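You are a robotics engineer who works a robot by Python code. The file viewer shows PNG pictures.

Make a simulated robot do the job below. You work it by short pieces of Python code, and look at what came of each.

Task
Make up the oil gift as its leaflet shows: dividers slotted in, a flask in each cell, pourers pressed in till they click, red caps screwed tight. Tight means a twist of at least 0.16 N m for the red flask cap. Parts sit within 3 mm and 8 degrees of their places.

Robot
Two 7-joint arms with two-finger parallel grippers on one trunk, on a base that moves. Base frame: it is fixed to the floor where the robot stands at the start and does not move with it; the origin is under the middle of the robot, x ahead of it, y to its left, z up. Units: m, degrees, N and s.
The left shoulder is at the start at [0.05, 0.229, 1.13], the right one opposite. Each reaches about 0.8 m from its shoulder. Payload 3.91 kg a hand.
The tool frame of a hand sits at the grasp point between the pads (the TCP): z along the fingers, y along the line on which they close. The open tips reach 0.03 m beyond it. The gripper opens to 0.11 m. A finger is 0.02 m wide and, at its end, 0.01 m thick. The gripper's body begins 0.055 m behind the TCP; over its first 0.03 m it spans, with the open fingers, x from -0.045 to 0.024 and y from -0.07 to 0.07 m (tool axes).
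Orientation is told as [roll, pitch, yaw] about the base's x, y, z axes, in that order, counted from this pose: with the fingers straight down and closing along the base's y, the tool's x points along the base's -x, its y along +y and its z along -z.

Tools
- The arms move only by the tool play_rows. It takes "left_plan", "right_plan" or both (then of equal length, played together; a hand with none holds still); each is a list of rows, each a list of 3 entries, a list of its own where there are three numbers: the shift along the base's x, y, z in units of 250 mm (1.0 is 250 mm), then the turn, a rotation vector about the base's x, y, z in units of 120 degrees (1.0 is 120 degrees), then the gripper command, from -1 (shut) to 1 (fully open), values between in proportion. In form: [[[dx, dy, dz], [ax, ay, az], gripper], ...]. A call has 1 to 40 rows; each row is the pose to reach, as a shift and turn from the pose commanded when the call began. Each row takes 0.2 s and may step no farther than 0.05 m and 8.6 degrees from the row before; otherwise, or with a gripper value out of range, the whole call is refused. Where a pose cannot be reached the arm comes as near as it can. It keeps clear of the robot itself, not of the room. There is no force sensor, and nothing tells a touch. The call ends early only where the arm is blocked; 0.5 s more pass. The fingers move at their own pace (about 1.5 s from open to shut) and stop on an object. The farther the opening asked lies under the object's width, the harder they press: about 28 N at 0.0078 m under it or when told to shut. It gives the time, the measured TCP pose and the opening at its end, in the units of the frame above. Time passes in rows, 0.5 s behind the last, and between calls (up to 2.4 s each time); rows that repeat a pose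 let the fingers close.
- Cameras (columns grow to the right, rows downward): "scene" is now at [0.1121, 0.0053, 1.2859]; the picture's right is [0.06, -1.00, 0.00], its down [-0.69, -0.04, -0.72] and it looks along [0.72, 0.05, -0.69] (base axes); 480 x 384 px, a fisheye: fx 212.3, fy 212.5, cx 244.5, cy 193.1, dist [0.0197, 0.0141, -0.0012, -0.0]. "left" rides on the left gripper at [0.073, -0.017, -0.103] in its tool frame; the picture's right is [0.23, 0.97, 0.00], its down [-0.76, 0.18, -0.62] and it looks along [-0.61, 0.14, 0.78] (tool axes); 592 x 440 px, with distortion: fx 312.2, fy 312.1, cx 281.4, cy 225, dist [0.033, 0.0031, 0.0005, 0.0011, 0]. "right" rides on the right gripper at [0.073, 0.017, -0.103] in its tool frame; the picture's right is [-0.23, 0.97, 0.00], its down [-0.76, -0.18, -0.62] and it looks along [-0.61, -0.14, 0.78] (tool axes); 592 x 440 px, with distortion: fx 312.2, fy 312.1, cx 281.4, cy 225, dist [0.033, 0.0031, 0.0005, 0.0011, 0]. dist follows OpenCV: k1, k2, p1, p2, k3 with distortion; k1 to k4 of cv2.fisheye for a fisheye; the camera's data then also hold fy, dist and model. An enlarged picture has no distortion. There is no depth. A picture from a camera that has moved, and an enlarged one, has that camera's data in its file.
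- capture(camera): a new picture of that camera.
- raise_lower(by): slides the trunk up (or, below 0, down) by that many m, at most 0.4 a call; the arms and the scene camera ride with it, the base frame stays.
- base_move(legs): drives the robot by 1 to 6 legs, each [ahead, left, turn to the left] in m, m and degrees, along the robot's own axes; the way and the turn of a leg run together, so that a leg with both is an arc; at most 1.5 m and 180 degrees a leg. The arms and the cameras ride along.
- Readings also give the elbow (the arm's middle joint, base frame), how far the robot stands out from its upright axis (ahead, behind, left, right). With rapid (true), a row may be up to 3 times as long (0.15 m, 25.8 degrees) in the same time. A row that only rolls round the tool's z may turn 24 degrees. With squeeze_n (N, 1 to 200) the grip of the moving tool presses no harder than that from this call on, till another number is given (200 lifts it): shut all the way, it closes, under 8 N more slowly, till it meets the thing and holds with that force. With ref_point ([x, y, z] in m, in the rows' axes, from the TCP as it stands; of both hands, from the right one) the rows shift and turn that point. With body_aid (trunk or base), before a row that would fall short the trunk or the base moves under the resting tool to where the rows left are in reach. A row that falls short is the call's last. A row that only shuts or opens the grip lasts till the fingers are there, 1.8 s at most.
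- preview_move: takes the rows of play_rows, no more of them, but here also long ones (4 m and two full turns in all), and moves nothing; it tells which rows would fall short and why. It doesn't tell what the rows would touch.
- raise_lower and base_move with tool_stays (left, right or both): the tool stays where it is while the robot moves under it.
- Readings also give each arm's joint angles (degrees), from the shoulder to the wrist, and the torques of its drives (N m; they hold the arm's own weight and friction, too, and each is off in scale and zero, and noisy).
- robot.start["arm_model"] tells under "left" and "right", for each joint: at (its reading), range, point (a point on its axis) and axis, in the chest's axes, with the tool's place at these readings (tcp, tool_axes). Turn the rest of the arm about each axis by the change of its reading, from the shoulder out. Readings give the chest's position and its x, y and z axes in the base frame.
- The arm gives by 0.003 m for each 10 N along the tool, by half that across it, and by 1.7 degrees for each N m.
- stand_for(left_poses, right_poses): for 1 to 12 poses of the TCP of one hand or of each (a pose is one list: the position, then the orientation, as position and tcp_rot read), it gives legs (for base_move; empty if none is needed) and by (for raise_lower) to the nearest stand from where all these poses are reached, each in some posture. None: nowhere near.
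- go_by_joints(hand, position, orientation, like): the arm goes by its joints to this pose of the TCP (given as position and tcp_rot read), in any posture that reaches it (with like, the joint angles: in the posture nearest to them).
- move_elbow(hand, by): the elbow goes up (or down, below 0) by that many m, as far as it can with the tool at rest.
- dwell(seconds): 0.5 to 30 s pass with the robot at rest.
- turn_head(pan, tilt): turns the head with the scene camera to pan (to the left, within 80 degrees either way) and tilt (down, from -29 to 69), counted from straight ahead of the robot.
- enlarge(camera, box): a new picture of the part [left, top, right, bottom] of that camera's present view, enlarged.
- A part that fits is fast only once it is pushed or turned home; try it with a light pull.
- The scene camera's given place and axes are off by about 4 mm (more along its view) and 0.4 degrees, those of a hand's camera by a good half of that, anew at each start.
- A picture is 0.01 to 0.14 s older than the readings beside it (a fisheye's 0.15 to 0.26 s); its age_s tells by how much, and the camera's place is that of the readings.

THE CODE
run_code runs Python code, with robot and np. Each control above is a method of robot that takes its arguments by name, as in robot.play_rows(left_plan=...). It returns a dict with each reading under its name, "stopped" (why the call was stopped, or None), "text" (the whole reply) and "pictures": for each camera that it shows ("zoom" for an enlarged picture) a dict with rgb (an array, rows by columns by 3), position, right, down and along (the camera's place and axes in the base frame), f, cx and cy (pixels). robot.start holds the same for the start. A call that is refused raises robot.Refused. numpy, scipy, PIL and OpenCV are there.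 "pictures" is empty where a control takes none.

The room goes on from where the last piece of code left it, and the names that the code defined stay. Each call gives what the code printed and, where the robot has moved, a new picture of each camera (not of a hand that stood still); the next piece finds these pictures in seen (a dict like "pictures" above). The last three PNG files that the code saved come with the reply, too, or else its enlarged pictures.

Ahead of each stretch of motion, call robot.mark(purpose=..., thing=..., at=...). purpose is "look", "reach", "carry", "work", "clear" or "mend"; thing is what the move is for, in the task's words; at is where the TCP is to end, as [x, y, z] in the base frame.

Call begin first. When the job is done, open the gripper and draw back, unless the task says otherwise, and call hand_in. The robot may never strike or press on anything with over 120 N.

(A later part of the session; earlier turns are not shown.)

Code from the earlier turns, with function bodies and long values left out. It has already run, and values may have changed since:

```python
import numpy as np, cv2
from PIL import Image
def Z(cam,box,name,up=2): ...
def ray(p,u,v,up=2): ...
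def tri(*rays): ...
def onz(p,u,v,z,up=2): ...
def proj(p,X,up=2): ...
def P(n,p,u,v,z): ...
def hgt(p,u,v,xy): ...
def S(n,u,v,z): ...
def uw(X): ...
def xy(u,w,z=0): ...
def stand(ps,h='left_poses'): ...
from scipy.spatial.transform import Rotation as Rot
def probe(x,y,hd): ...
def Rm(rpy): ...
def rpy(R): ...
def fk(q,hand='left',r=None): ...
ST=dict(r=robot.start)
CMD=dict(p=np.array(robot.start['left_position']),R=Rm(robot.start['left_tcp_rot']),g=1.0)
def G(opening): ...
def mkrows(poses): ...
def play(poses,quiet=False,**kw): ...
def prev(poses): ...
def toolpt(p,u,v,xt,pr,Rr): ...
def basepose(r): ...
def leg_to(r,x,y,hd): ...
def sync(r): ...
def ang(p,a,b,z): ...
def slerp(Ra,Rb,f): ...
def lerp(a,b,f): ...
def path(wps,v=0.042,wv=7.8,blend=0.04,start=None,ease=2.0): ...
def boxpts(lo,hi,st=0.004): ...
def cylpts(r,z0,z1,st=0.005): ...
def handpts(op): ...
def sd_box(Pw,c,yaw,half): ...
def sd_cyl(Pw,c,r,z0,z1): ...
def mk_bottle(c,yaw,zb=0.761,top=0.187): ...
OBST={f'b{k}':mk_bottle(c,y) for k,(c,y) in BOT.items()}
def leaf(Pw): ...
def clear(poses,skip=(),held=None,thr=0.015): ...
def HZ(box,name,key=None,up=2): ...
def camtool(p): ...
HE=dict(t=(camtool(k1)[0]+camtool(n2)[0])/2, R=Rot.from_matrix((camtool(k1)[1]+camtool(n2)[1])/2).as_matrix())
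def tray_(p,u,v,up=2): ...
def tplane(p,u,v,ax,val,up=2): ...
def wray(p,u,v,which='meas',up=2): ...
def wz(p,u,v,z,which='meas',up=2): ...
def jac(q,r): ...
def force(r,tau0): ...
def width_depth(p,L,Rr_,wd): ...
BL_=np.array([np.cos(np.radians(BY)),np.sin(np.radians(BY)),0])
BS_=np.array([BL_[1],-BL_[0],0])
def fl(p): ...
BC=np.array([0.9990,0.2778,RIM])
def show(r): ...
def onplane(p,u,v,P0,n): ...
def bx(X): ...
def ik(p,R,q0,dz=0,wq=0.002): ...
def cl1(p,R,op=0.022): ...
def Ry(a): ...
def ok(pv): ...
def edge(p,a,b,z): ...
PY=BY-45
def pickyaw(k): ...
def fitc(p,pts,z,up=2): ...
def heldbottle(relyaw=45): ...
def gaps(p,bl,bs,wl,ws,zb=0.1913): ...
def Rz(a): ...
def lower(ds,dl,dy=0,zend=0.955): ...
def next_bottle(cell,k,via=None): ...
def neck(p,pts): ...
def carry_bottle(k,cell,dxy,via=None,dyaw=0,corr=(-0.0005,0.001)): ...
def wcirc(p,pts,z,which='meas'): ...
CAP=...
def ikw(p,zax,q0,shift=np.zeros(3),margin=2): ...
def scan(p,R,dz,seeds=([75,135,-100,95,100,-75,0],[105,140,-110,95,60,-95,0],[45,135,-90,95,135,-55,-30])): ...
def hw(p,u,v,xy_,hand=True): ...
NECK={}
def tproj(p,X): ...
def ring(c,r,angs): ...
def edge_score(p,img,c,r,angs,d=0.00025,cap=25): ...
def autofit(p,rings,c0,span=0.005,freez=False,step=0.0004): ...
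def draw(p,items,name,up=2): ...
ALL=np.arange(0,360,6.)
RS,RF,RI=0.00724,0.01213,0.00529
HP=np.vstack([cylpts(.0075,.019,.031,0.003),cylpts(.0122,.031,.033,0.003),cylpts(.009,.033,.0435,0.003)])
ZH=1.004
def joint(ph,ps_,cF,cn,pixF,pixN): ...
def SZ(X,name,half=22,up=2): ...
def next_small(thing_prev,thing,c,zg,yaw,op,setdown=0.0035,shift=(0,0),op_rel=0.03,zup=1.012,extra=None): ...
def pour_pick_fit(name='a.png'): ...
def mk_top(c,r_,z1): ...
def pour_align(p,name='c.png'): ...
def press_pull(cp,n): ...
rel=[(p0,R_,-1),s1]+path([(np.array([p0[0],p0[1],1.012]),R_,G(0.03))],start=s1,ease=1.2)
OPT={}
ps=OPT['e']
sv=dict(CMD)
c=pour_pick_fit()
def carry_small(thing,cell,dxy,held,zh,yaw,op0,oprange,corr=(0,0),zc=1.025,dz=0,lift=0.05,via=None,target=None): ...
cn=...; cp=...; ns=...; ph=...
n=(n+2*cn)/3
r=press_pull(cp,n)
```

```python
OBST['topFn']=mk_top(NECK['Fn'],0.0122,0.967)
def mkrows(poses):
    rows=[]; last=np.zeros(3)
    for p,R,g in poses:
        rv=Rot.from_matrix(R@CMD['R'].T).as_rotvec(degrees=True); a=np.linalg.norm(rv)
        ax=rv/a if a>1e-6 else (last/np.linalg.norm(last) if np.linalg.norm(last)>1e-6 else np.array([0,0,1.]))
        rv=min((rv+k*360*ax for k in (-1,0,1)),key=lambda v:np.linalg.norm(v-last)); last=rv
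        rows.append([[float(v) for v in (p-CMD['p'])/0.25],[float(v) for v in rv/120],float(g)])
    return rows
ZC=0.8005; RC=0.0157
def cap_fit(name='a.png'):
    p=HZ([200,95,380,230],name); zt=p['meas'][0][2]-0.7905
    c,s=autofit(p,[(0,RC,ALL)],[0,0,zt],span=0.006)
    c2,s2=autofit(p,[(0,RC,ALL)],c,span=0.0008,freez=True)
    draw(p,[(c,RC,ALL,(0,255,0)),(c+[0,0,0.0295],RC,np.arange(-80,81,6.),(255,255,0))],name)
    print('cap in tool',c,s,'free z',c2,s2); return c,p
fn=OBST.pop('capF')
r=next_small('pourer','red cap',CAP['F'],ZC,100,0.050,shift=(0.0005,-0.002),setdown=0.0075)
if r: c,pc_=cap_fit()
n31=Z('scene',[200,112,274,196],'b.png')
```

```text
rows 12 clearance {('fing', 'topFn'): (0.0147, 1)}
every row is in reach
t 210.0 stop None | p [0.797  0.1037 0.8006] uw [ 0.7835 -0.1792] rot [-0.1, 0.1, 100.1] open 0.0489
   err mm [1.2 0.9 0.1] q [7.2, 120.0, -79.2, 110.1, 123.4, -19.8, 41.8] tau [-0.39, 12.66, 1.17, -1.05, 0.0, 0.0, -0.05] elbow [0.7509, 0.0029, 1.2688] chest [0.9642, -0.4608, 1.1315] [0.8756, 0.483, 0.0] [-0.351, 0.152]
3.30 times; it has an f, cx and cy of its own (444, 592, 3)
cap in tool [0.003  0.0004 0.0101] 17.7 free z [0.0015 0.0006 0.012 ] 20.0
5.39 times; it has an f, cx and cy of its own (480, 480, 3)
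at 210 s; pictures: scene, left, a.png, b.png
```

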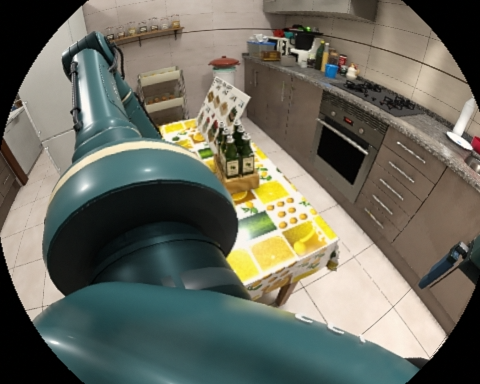

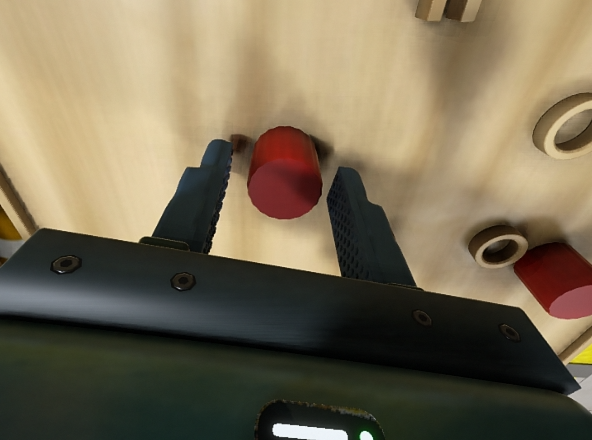

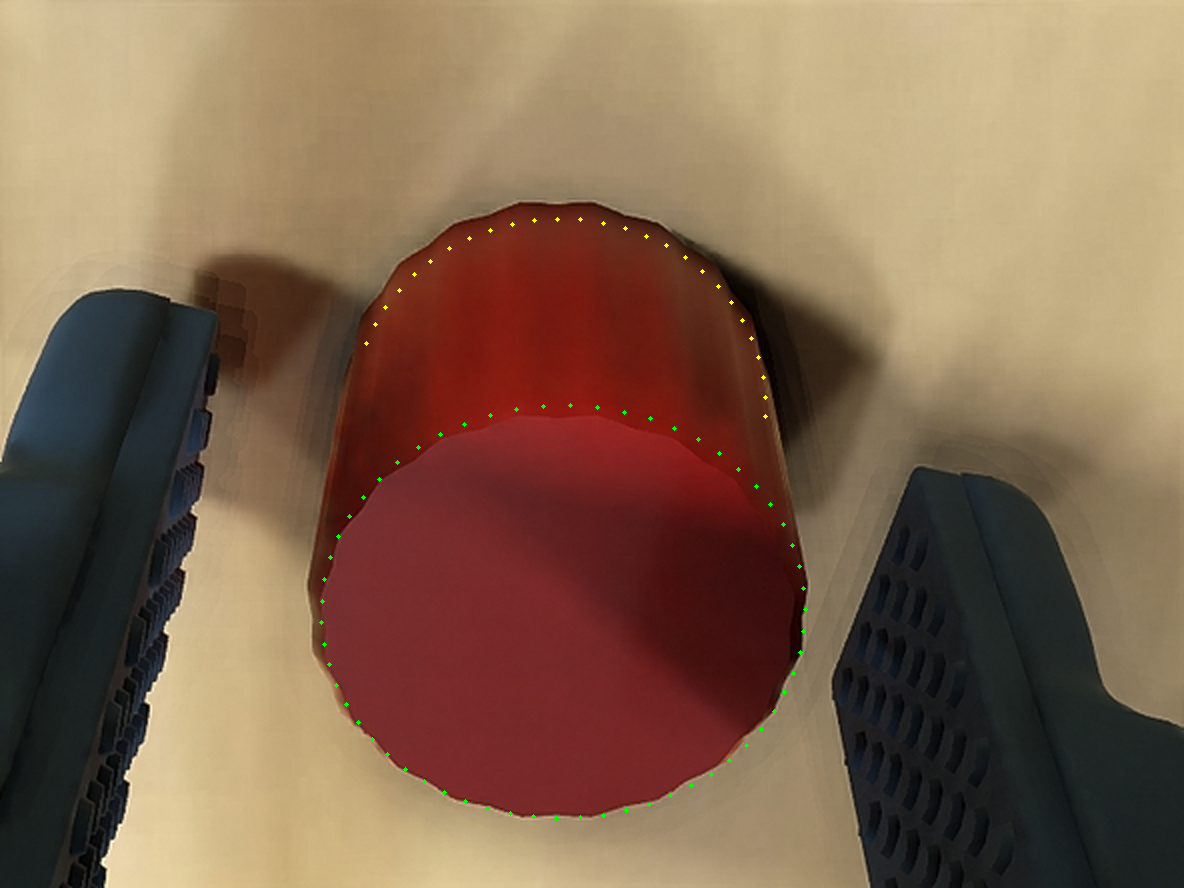

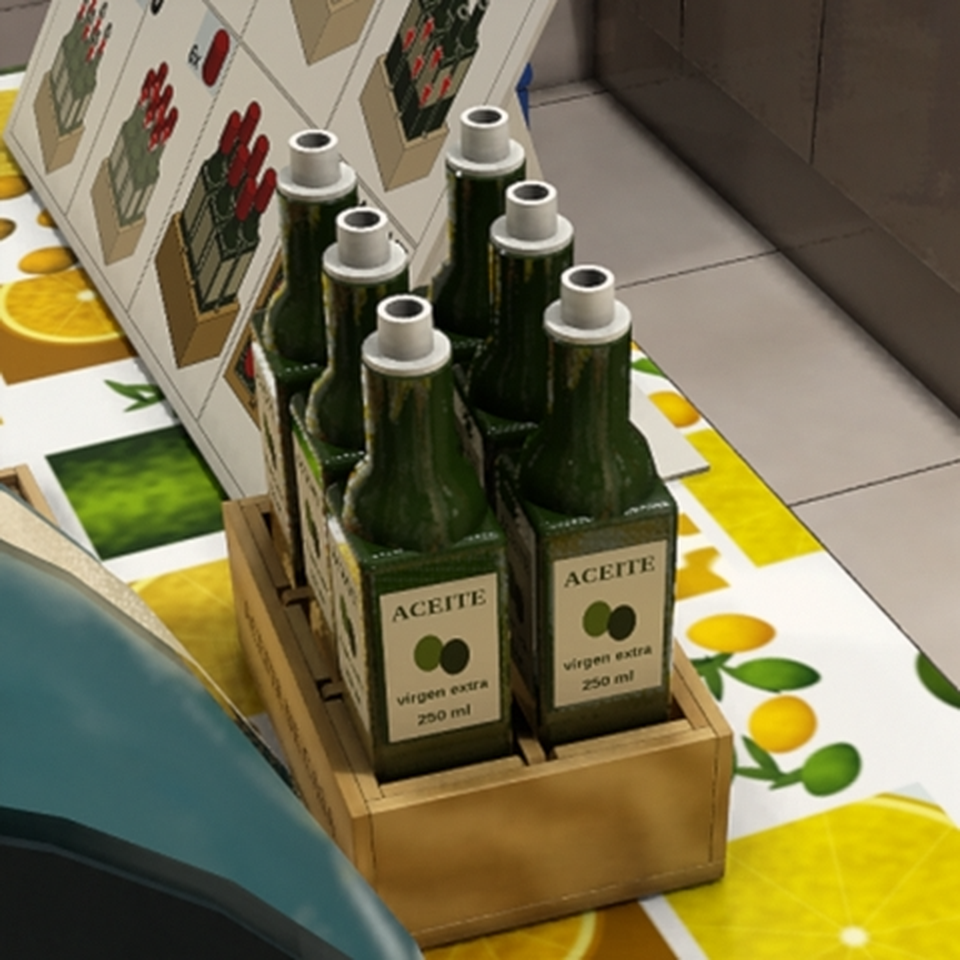

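```python
import inspect
p1=Z('scene',[150,70,330,260],'a.png',2)
p2=HZ([0,0,592,440],'b.png',up=1)
```

```text
2.17 times; it has an f, cx and cy of its own (480, 480, 3)
1.03 times; it has an f, cx and cy of its own (444, 592, 3)
at 210 s; pictures: a.png, b.png
```

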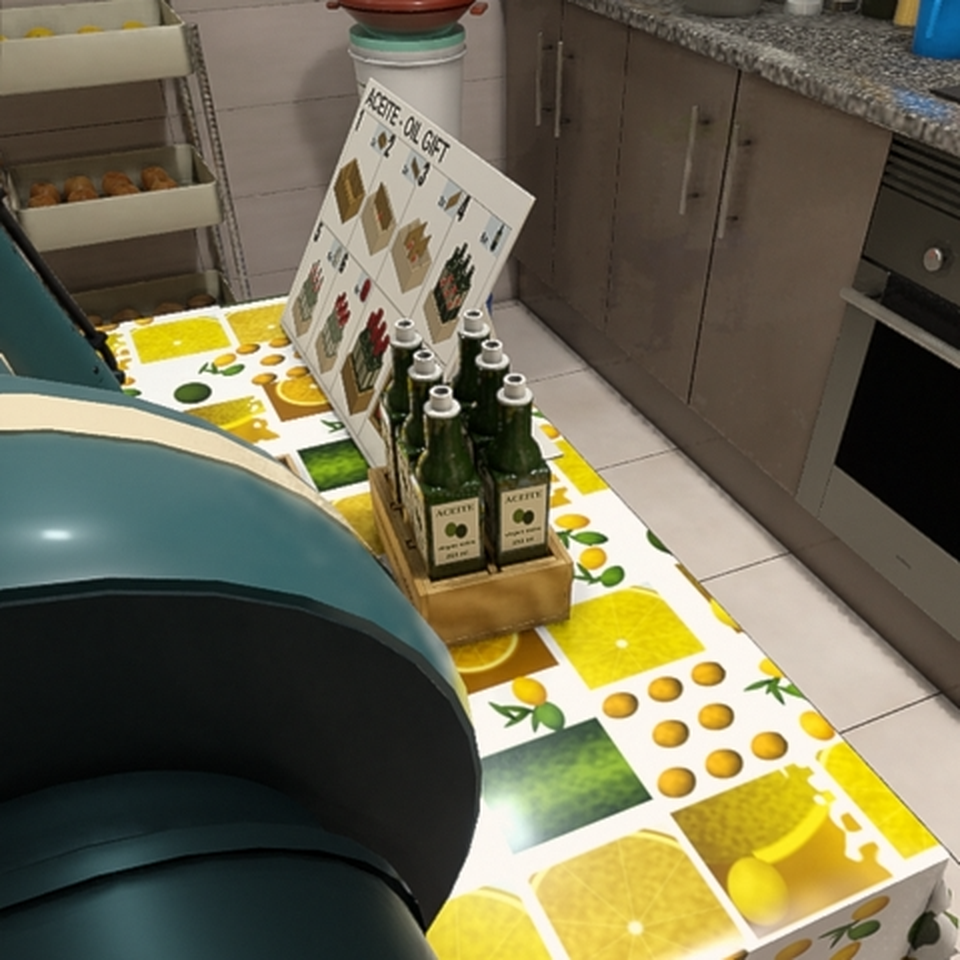

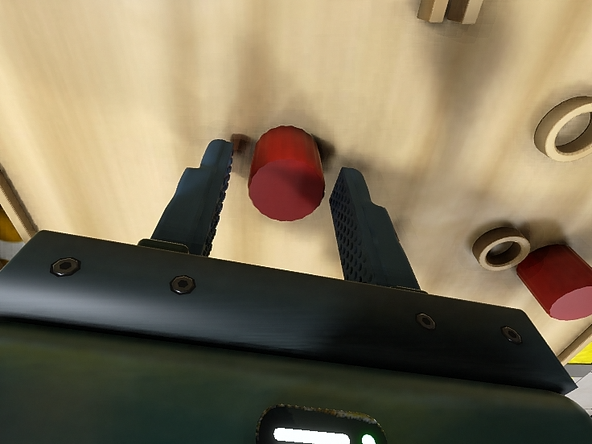

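```python
p=HZ([200,95,380,230],'a.png')
zt=p['meas'][0][2]-0.7905
for rc in (0.0148,0.0152,0.0156,0.016):
    c,s=autofit(p,[(0,rc,ALL)],[0.002,0,zt],span=0.004)
    c2,s2=autofit(p,[(0,rc,ALL)],c,span=0.0008,freez=True)
    print(rc,c,s,c2,s2)
print(HE)
c,s=autofit(p,[(0,0.0152,ALL)],[0.002,0,zt],span=0.004)
draw(p,[(c,0.0152,ALL,(0,255,0)),(c+[0,0,0.0295],0.016,np.arange(-80,81,6.),(255,255,0))],'a.png')
```

```text
3.30 times; it has an f, cx and cy of its own (444, 592, 3)
0.0148 [ 0.002  -0.      0.0101] 12.1 [ 0.0052 -0.0005  0.006 ] 20.3
0.0152 [0.0027 0.0001 0.0101] 19.1 [ 0.0033 -0.0001  0.009 ] 20.3
0.0156 [0.0029 0.0004 0.0101] 18.3 [0.0019 0.0004 0.0113] 19.8
0.016 [ 0.0035 -0.0001  0.0101] 17.3 [ 0.0043 -0.0003  0.0091] 17.6
{'t': array([ 0.0728, -0.0177, -0.104 ]), 'R': array([[ 0.228 , -0.7612, -0.6071],
       [ 0.9737,  0.1785,  0.1418],
       [ 0.0005, -0.6234,  0.7819]])}
at 210 s; pictures: a.png
```

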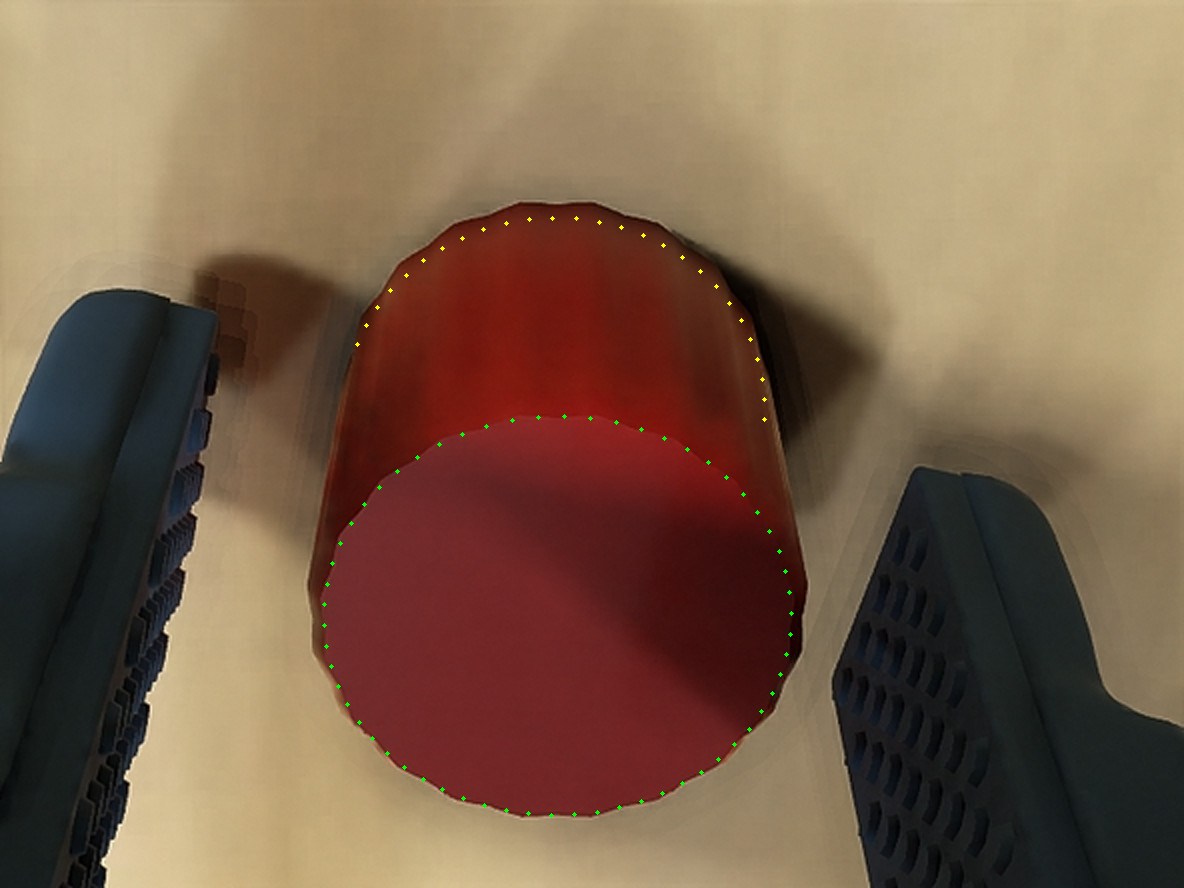

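```python
pts=[(360,320),(400,263),(455,224),(520,203),(592,203),(660,224),(716,263),(753,318)]
for zb in (0.0385,0.0396,0.0405):
    P=np.array([tplane(p,u,v,2,zb) for u,v in pts])
    A=np.c_[2*P[:,0],2*P[:,1],np.ones(len(P))]; s=np.linalg.lstsq(A,(P[:,:2]**2).sum(1),rcond=None)[0]
    print(zb,'centre',s[:2],'r',np.sqrt(s[2]+s[0]**2+s[1]**2), 'vertex angles',np.degrees(np.arctan2(P[:,1]-s[1],P[:,0]-s[0])).round(0))
for zt_ in (0.008,0.009,0.010,0.011):
    P=np.array([tplane(p,u,v,2,zt_) for u,v in [(322,615),(790,615),(557,416),(556,817)]])
    A=np.c_[2*P[:,0],2*P[:,1],np.ones(len(P))]; s=np.linalg.lstsq(A,(P[:,:2]**2).sum(1),rcond=None)[0]
    print(zt_,'top centre',s[:2],'r',np.sqrt(s[2]+s[0]**2+s[1]**2))
```

```text
0.0385 centre [ 0.0043 -0.0001] r 0.016139243726115683 vertex angles [-77. -58. -40. -23.  -5.  14.  32.  50.]
0.0396 centre [0.0038 0.    ] r 0.016263820762735304 vertex angles [-77. -58. -40. -23.  -5.  14.  32.  50.]
0.0405 centre [0.0033 0.0001] r 0.016365747429060447 vertex angles [-77. -58. -40. -23.  -5.  14.  32.  50.]
0.008 top centre [ 0.0039 -0.0003] r 0.014987110080384615
0.009 top centre [ 0.0033 -0.0002] r 0.01512091454508033
0.01 top centre [0.0027 0.    ] r 0.015254719009776046
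0.011 top centre [0.0021 0.0002] r 0.015388523474471758
at 210 s; pictures: none, as the robot has not moved
```

```python
RC=0.01525
a_=np.radians(np.arange(0,360,20.))
HELDCAP=np.vstack([np.c_[0.0163*np.cos(a_),0.0163*np.sin(a_),np.full(len(a_),z)] for z in (0.01,0.025,0.0395)])
def RY(y): return Rm([0,0,y])
def plan_carry_cap(cell,dxy,y0,y1,corr=(0,0),zh=1.0175,zc=1.035,lift=0.05,via=None,dz=0):
    p0=CMD['p']+CMD['R']@np.array([dxy[0],dxy[1],0])+[0,0,dz]; R_=CMD['R']; st=(p0,R_,-1.0)
    c=NECK[cell]+corr[0]*BS_+corr[1]*BL_
    app=BC-0.125*BS_+np.clip((c-BC)@BL_,-0.055,0.055)*BL_
    Y=lambda f:RY(y0+(y1-y0)*f)
    wp=[(p0+[0,0,lift],R_,-1,0.035,lift*0.4)]+(via or [])
    if (app-p0)@BS_>0.03: wp+=[(np.array([app[0],app[1],zc]),Y(0.7),-1,None,0.05)]
    else: wp+=[(np.array([p0[0],p0[1],zc]),Y(0.6),-1,None,0.035)]
    wp+=[(np.array([c[0],c[1],zc]),Y(1),-1,0.035,0.012),(np.array([c[0],c[1],zh]),Y(1),-1,0.02)]
    ps=path(wp,start=st)
    clear([st]+ps,held=HELDCAP,thr=0.015);pv=prev([st]+ps)
    return p0,st,ps,c,ok(pv)
p0,st,ps,c,okk=plan_carry_cap('Bn',(0.003,0),100,199,corr=(-0.0008,-0.0015))
print(okk,c,bx(np.r_[c[:2],1]))
q=ST['r']['left_joint angles']
for P_,R_,g in ps: q,e,el=ik(P_,R_,q)
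print(q,e,el)
```

```text
rows 18 clearance {('held', 'topBn'): (0.0113, 18)}
every row is in reach
True [1.0369 0.2355 0.9516] [ 0.0253 -0.0508  1.    ]
[-28. 144. -27.  79. 163. -60. 137.] 0.0 [ 0.918 -0.007  1.34 ]
at 210 s; pictures: scene
```

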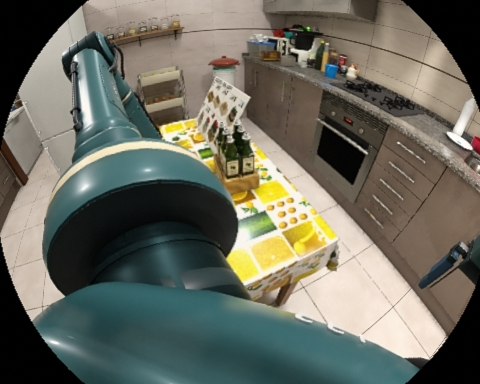

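```python
def do_carry_cap(p0,st,ps,c,op0=0.049,sq=12,shift=True):
    robot.mark(purpose='reach',thing='red cap',at=fl(p0))
    r=play(([(p0,st[1],G(op0))] if shift else [])+[st],squeeze_n=sq)
    if r['stopped'] or not 0.028<r['left_opening']<0.034: return r
    robot.mark(purpose='carry',thing='red cap',at=fl([c[0],c[1],0.979])); return play(ps)
r=do_carry_cap(p0,st,ps,c)
ph=HZ([200,95,380,230],'a.png')
ps_=SZ(np.array([c[0],c[1],0.975]),'b.png',half=22)
```

```text
t 211.4 stop None | p [0.7981 0.1004 0.801 ] uw [ 0.7834 -0.1827] rot [-0.2, 0.0, 100.0] open 0.0324
   err mm [1.8 0.6 0.5] q [6.4, 120.1, -78.9, 110.8, 122.7, -18.9, 42.7] tau [0.07, 12.77, 0.89, -0.81, 0.03, 0.0, -0.06] elbow [0.7567, 0.0007, 1.2725] chest [0.9643, -0.4608, 1.1315] [0.8756, 0.483, 0.0] [-0.351, 0.152]
t 215.2 stop None | p [1.036  0.2354 1.016 ] uw [ 1.0533 -0.1386] rot [0.0, 0.0, -160.9] open 0.0323
   err mm [-0.9 -0.1 -1.5] q [-20.4, 130.2, -14.3, 78.7, 138.9, -67.2, 150.8] tau [7.66, 10.85, 2.84, -3.52, 0.01, 0.0, -0.09] elbow [0.8586, 0.0187, 1.3088] chest [0.9642, -0.4607, 1.1312] [0.8756, 0.483, 0.0] [-0.351, 0.152]
3.30 times; it has an f, cx and cy of its own (444, 592, 3)
8.43 times; it has an f, cx and cy of its own (480, 480, 3)
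at 215 s; pictures: scene, left, a.png, b.png
```

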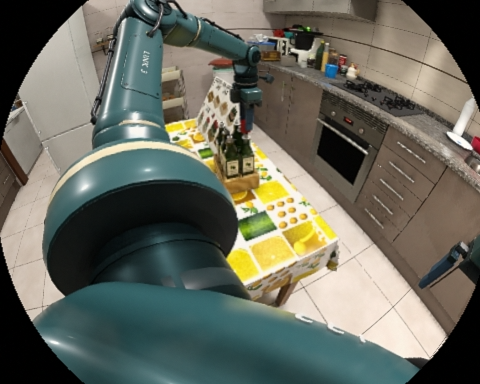

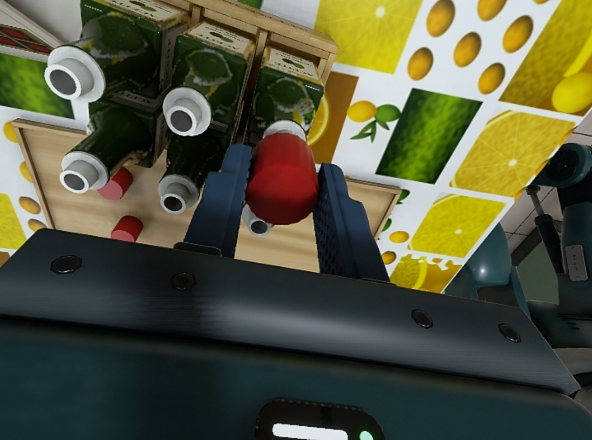

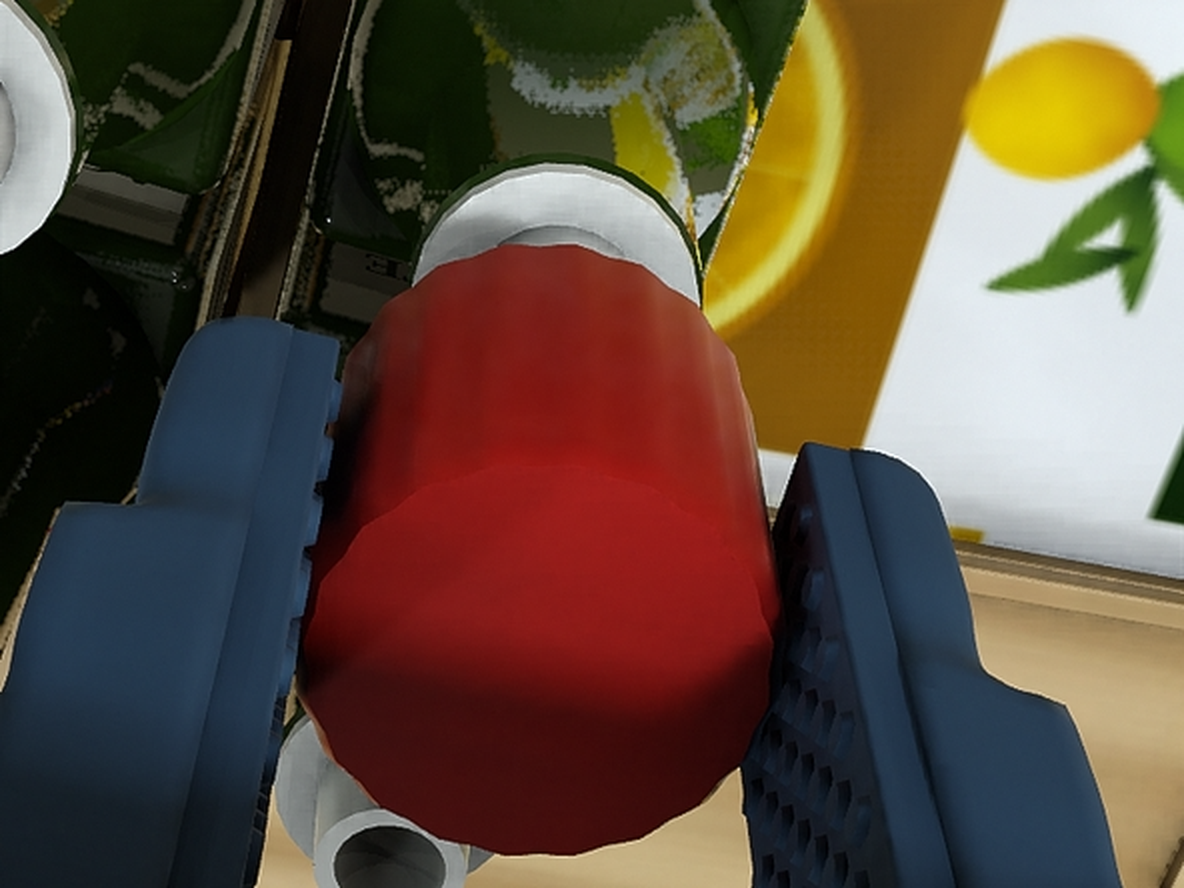

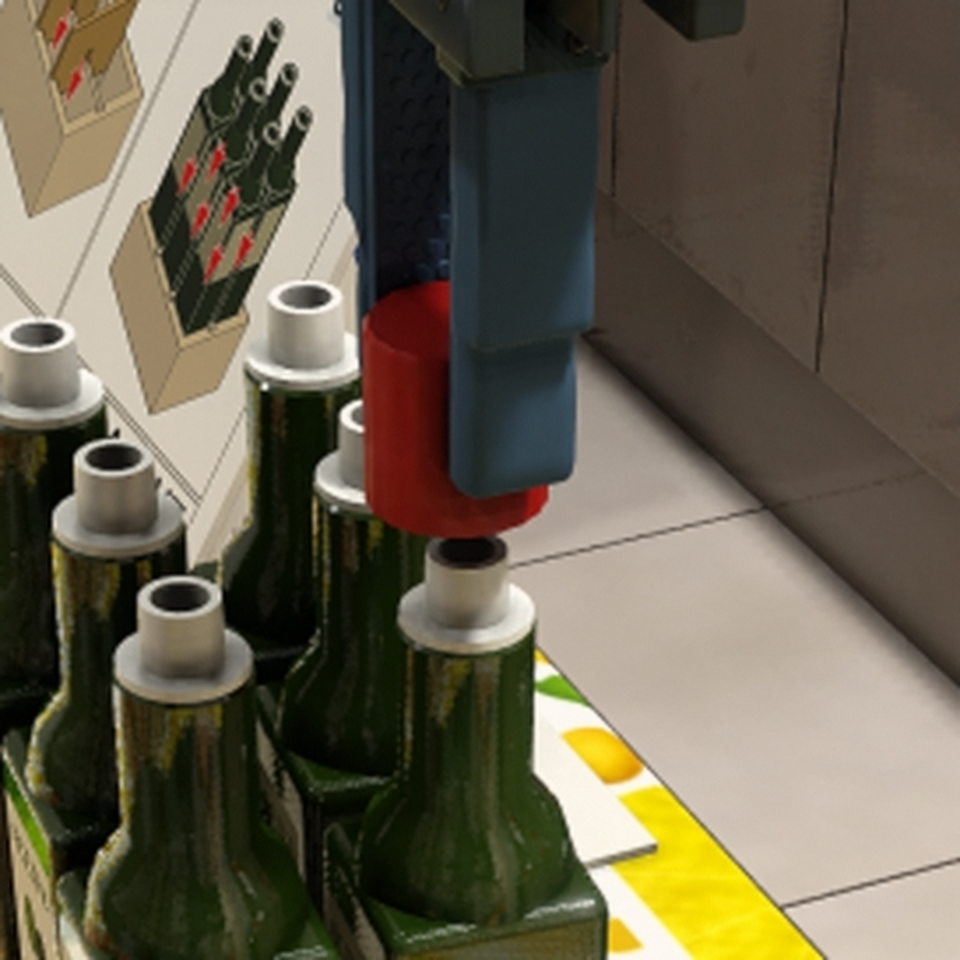

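```python
def cap_hover(ph,cell_c,name='a.png',fa=(-85,60)):
    zt=0.0103
    cc,s=autofit(ph,[(0,RC,np.r_[np.arange(-180,-100,5.),np.arange(100,180,5.),np.arange(-70,60,5.)])],[0,0,zt],span=0.003)
    cb,sb=autofit(ph,[(0,0.0161,np.arange(-75,50,4.))],[cc[0]+0.0008,cc[1],zt+0.0295],span=0.0016)
    zf=ph['meas'][0][2]-0.9545
    cf,sf=autofit(ph,[(0,RF,np.arange(fa[0],fa[1],4.))],[0,0,zf],span=0.005)
    draw(ph,[(cc,RC,ALL,(0,255,0)),(cb,0.0161,np.arange(-80,60,6.),(255,255,0)),(cf,RF,np.arange(-90,90,6.),(0,128,255)),(cf,RS,np.arange(-60,40,8.),(255,0,255))],name)
    print('cap top',cc,s,'cap bottom',cb,sb,'flange',cf,sf)
    return cc,cb,cf
cc,cb,cf=cap_hover(ph,c)
P_,R_=ph['meas']
print('flange world',bx(P_+R_@cf))
print('scene: cap bottom centre',proj(ps_,P_+R_@cb),'flange',proj(ps_,P_+R_@cf))
```

```text
cap top [-0.001  -0.0003  0.0103] 16.1 cap bottom [ 0.0005 -0.0005  0.0398] 23.7 flange [0.0025 0.0004 0.0615] 25.0
flange world [ 0.0269 -0.0509  0.9545]
scene: cap bottom centre [477.3417 497.1041] flange [488.4029 605.6534]
at 215 s; pictures: a.png
```

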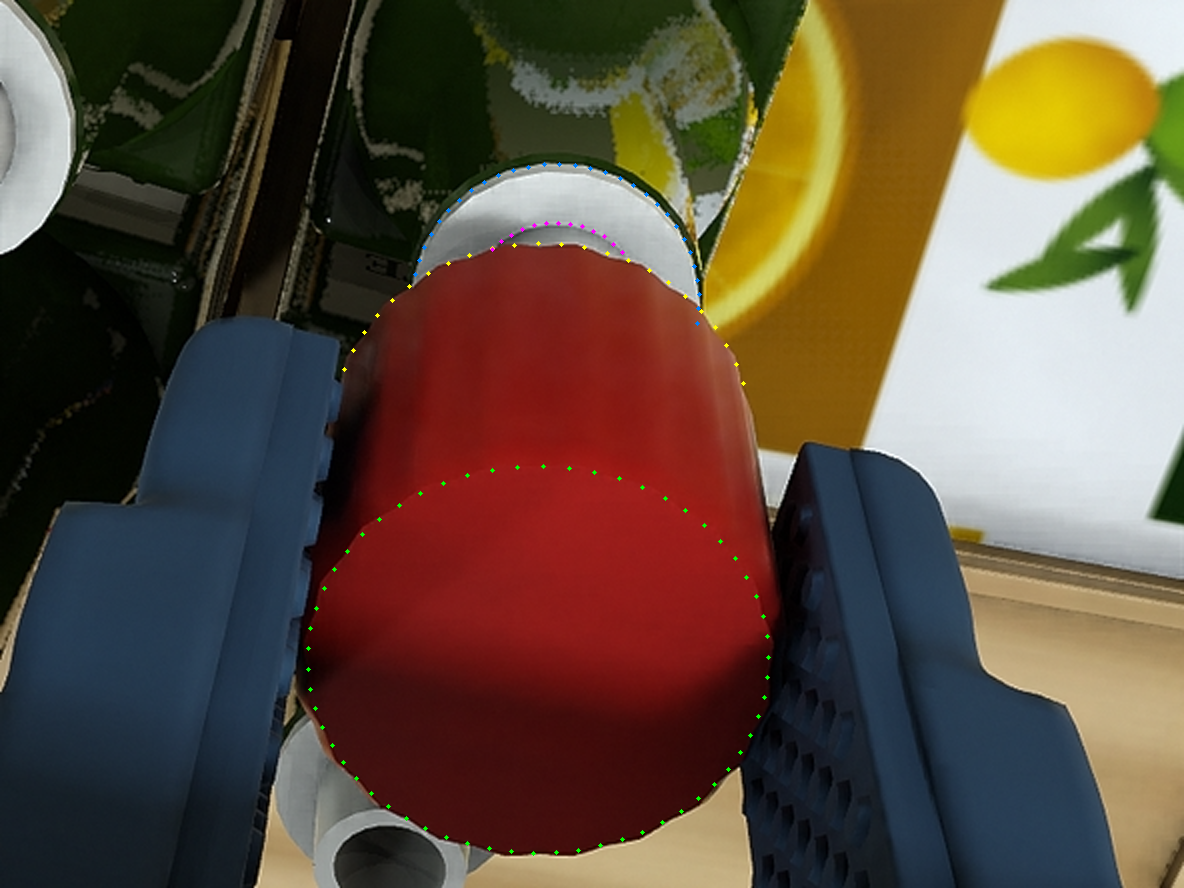

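```python
n=joint(ph,ps_,cb,cf,(457,491),(467,613))
def sdraw(p,items,name,up=2):
    im=cv2.resize(p['rgb'],None,fx=up,fy=up,interpolation=cv2.INTER_CUBIC).copy()
    for c,r,col,off in items:
        for a in np.radians(np.arange(0,360,8.)):
            q=np.array(proj(p,c+r*np.array([np.cos(a),np.sin(a),0])))+off
            cv2.circle(im,tuple(int(round(v)) for v in q),2,col,-1)
    Image.fromarray(im).save(name)
off=np.array([457,491])-np.array(proj(ps_,P_+R_@cb))
sdraw(ps_,[(P_+R_@cb,0.0161,(255,255,0),off),(P_+R_@(cb-[0,0,0.031]),0.015,(0,255,0),off),(P_+R_@n,RF,(0,128,255),off),(P_+R_@(n-[0,0,0.012]),RS,(255,0,255),off)],'b.png')
```

```text
neck in tool [0.0016 0.0006 0.0637] pixel residual [-3.2 -1.1] offset mm [ 1.1  1.1 23.9] neck world [ 0.026  -0.0512  0.9523]
at 215 s; pictures: b.png
```

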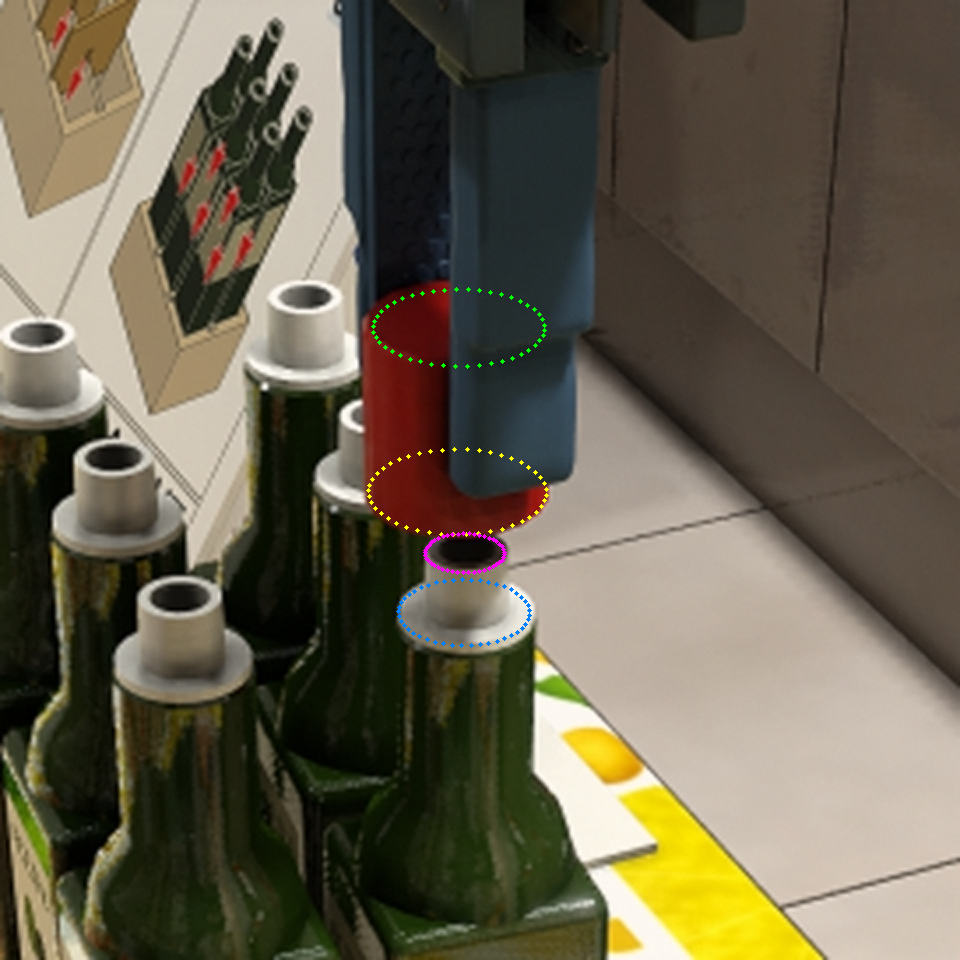

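```python
d=CMD['R']@np.array([0.0013,0.001,0])
pa=CMD['p']+d
robot.mark(purpose='carry',thing='red cap',at=fl([pa[0],pa[1],0.979]))
ps=path([(np.array([pa[0],pa[1],1.004]),RY(211),-1,0.008,0.003),(np.array([pa[0],pa[1],0.986]),RY(211),-1,0.005)],ease=1.0)
print(len(ps)); r=play(ps); tau_free=r['left_joint torques']
ph=HZ([200,95,380,230],'a.png')
ps_=SZ(np.array([c[0],c[1],0.965]),'b.png',half=22)
```

```text
7
t 217.2 stop None | p [1.0393 0.2354 0.9891] uw [ 1.0564 -0.1398] rot [0.1, 0.1, -149.0] open 0.0323
   err mm [0.8 0.4 3.1] q [-24.4, 130.2, -14.9, 79.7, 140.4, -62.3, 162.3] tau [8.03, 10.78, 2.95, -3.58, 0.14, 0.03, -0.07] elbow [0.8696, 0.024, 1.3009] chest [0.9646, -0.4596, 1.1314] [0.8756, 0.483, 0.0002] [-0.351, 0.152]
3.30 times; it has an f, cx and cy of its own (444, 592, 3)
8.43 times; it has an f, cx and cy of its own (480, 480, 3)
at 217 s; pictures: scene, left, a.png, b.png
```

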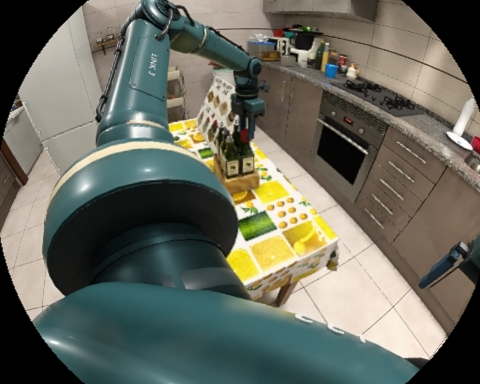

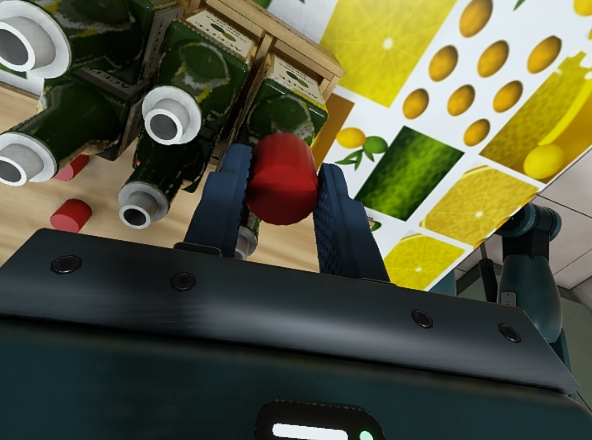

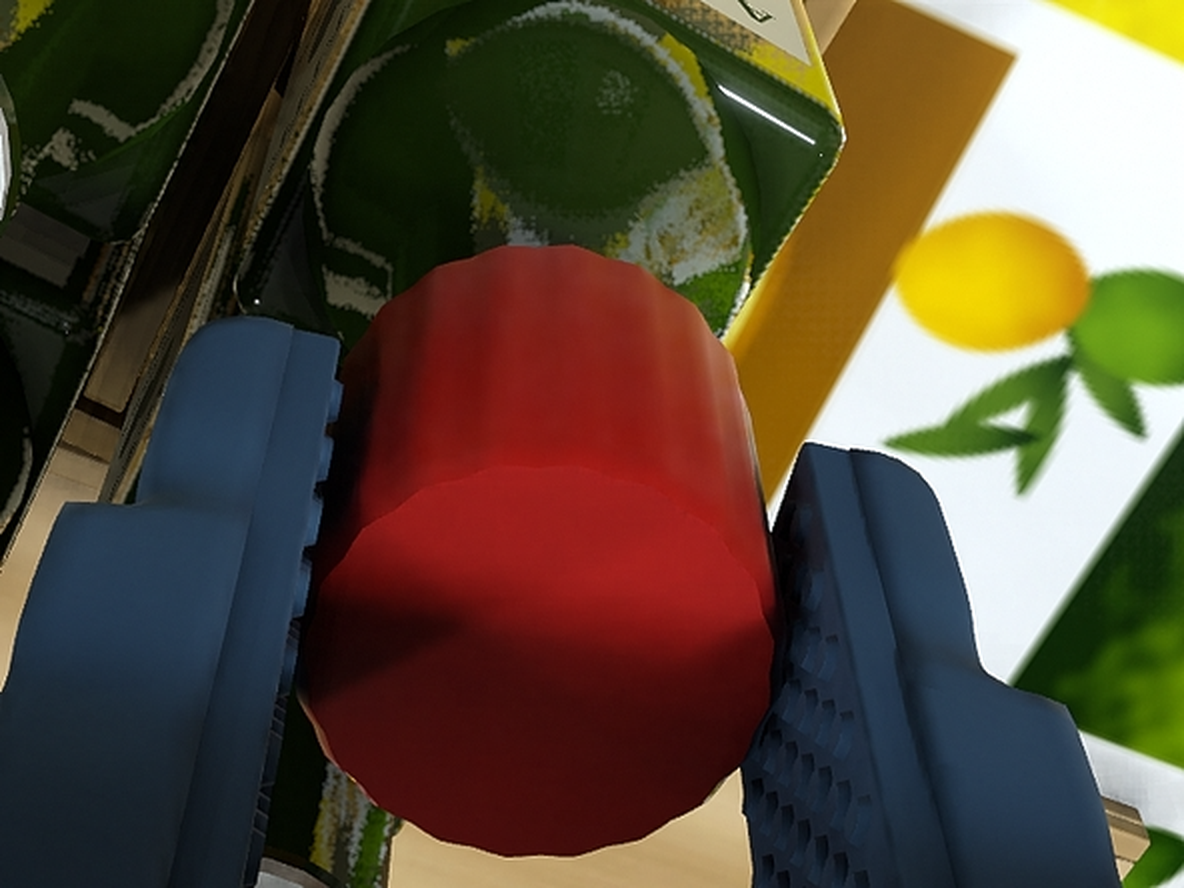

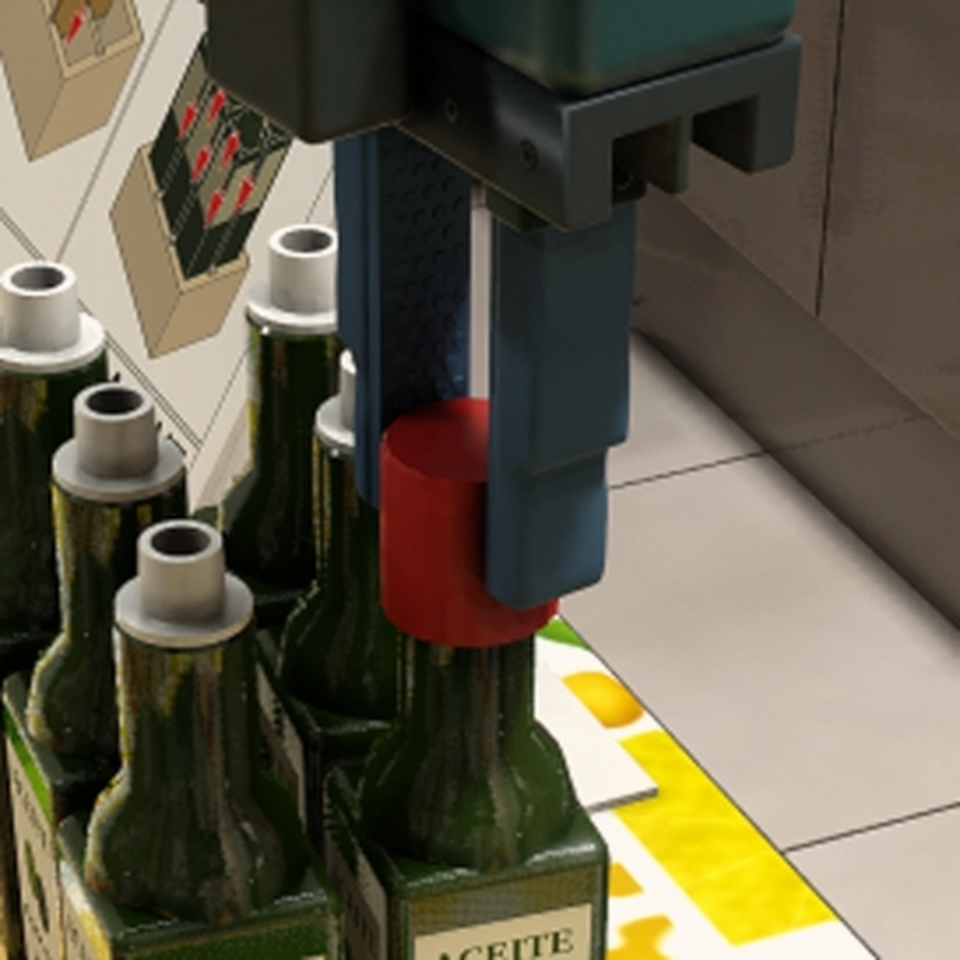

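```python
pa=CMD['p'].copy()
ps=[(np.array([pa[0],pa[1],z]),RY(211),-1) for z in (0.983,0.980,0.978,0.976)]
r=play(ps); print('force',force(r,tau_free))
ph=HZ([200,95,380,230],'a.png')
ps_=SZ(np.array([c[0],c[1],0.965]),'b.png',half=22)
```

```text
t 218.4 stop None | p [1.0389 0.235  0.9828] uw [ 1.0559 -0.14  ] rot [-0.3, 0.3, -149.0] open 0.0325
   err mm [ 0.4 -0.   6.8] q [-25.1, 129.9, -14.5, 79.6, 140.0, -61.6, 162.4] tau [3.2, 5.98, 1.13, -0.95, 0.29, 0.24, -0.09] elbow [0.869, 0.0225, 1.2994] chest [0.9648, -0.4617, 1.1312] [0.8756, 0.483, 0.0011] [-0.351, 0.152]
force [  1.5   0.6 -14.6]
3.30 times; it has an f, cx and cy of its own (444, 592, 3)
8.43 times; it has an f, cx and cy of its own (480, 480, 3)
at 218 s; pictures: scene, left, a.png, b.png
```

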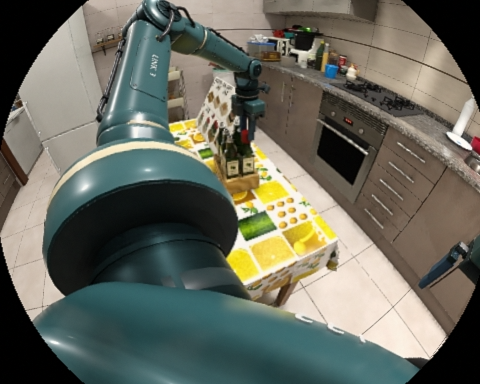

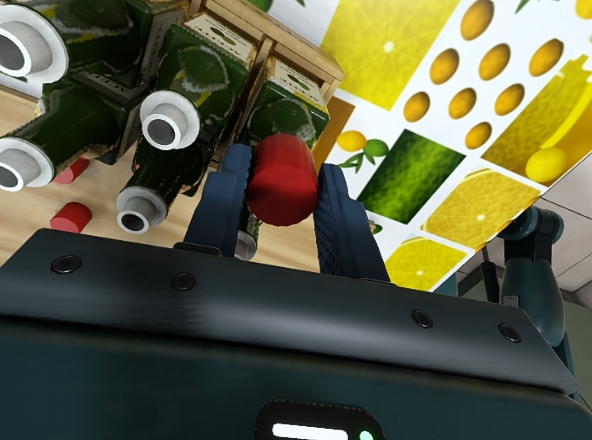

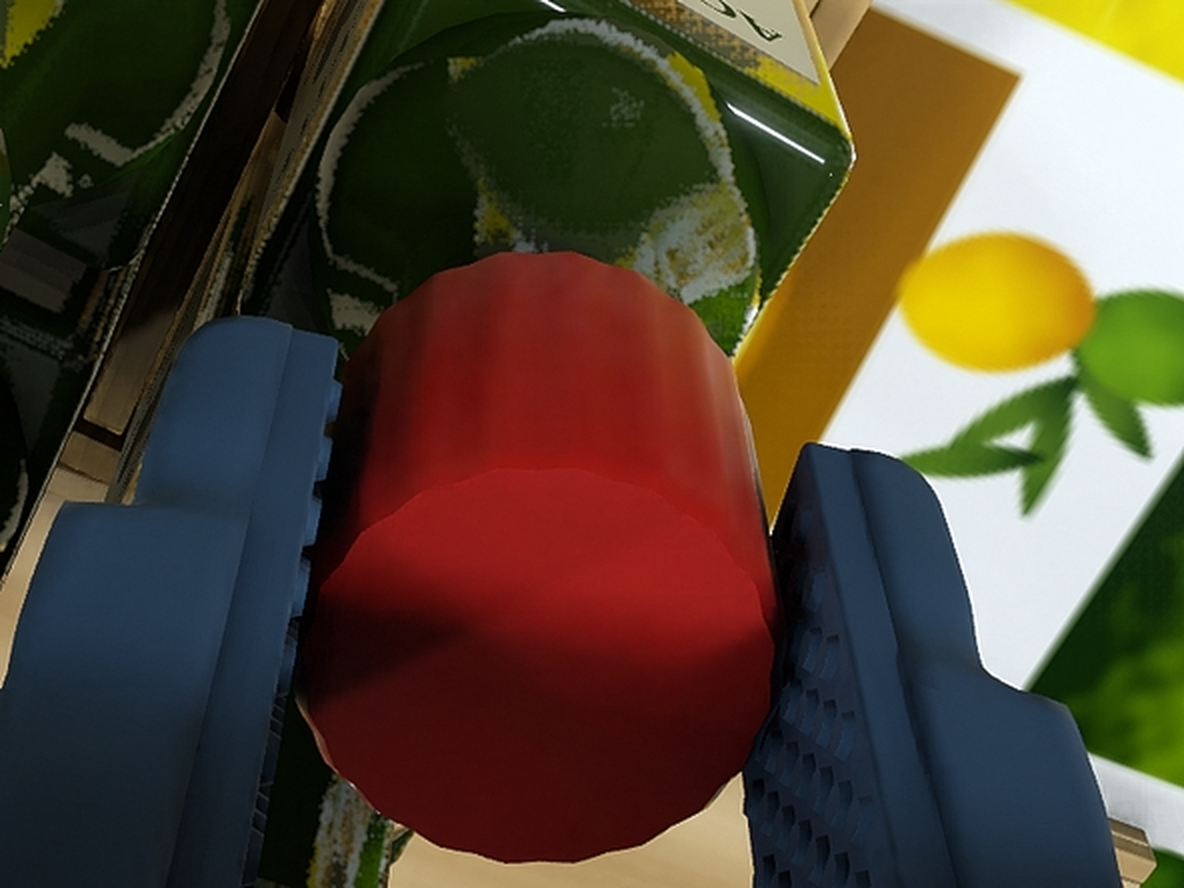

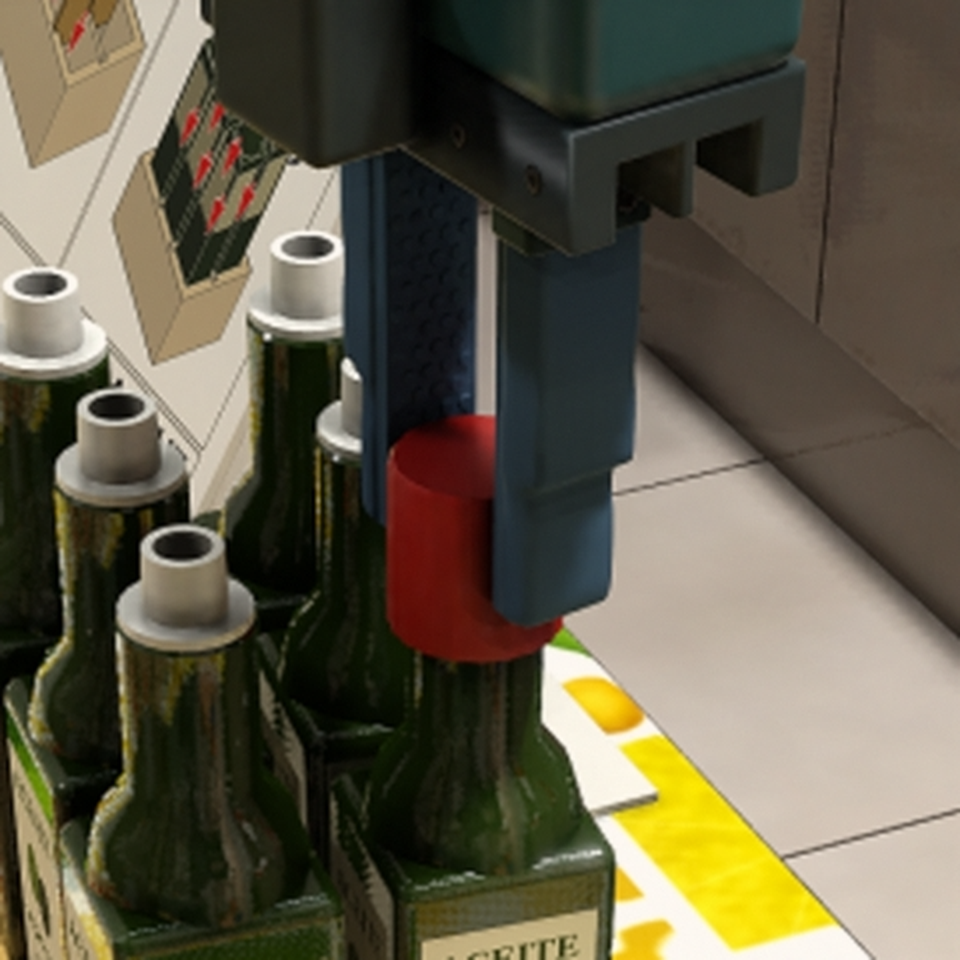

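```python
def taus(n=0):
    return ST['r']['left_joint torques'][6]
pa=CMD['p'].copy(); YAW=211
robot.mark(purpose='work',thing='red cap',at=fl([pa[0],pa[1],0.980]))
pz=np.array([pa[0],pa[1],0.9795])
ps=[(pz,RY(203),-1)]+[(pz,RY(y),-1) for y in (187,165,143,121,99,77,55,33,16)]
pv=prev(ps)
if ok(pv):
    r=play(ps); YAW=16; print('force',force(r,tau_free))
    ph=HZ([150,40,450,265],'a.png')
    ps_=SZ(np.array([c[0],c[1],0.94]),'b.png',half=28)
```

```text
every row is in reach
t 220.8 stop None | p [1.039  0.2343 0.9816] uw [ 1.0558 -0.1407] rot [0.1, 0.0, 16.5] open 0.0324
   err mm [ 0.5 -0.7  2.1] q [-23.5, 109.5, 9.4, 79.8, 110.6, -79.0, -19.1] tau [5.88, 10.32, 4.31, -0.69, 0.17, 0.11, -0.15] elbow [0.8111, 0.0482, 1.2207] chest [0.9651, -0.4616, 1.1313] [0.8756, 0.483, 0.0002] [-0.351, 0.152]
force [ 2.3 -1.7 -3.2]
1.99 times; it has an f, cx and cy of its own (444, 592, 3)
7.98 times; it has an f, cx and cy of its own (480, 480, 3)
at 221 s; pictures: scene, left, a.png, b.png
```

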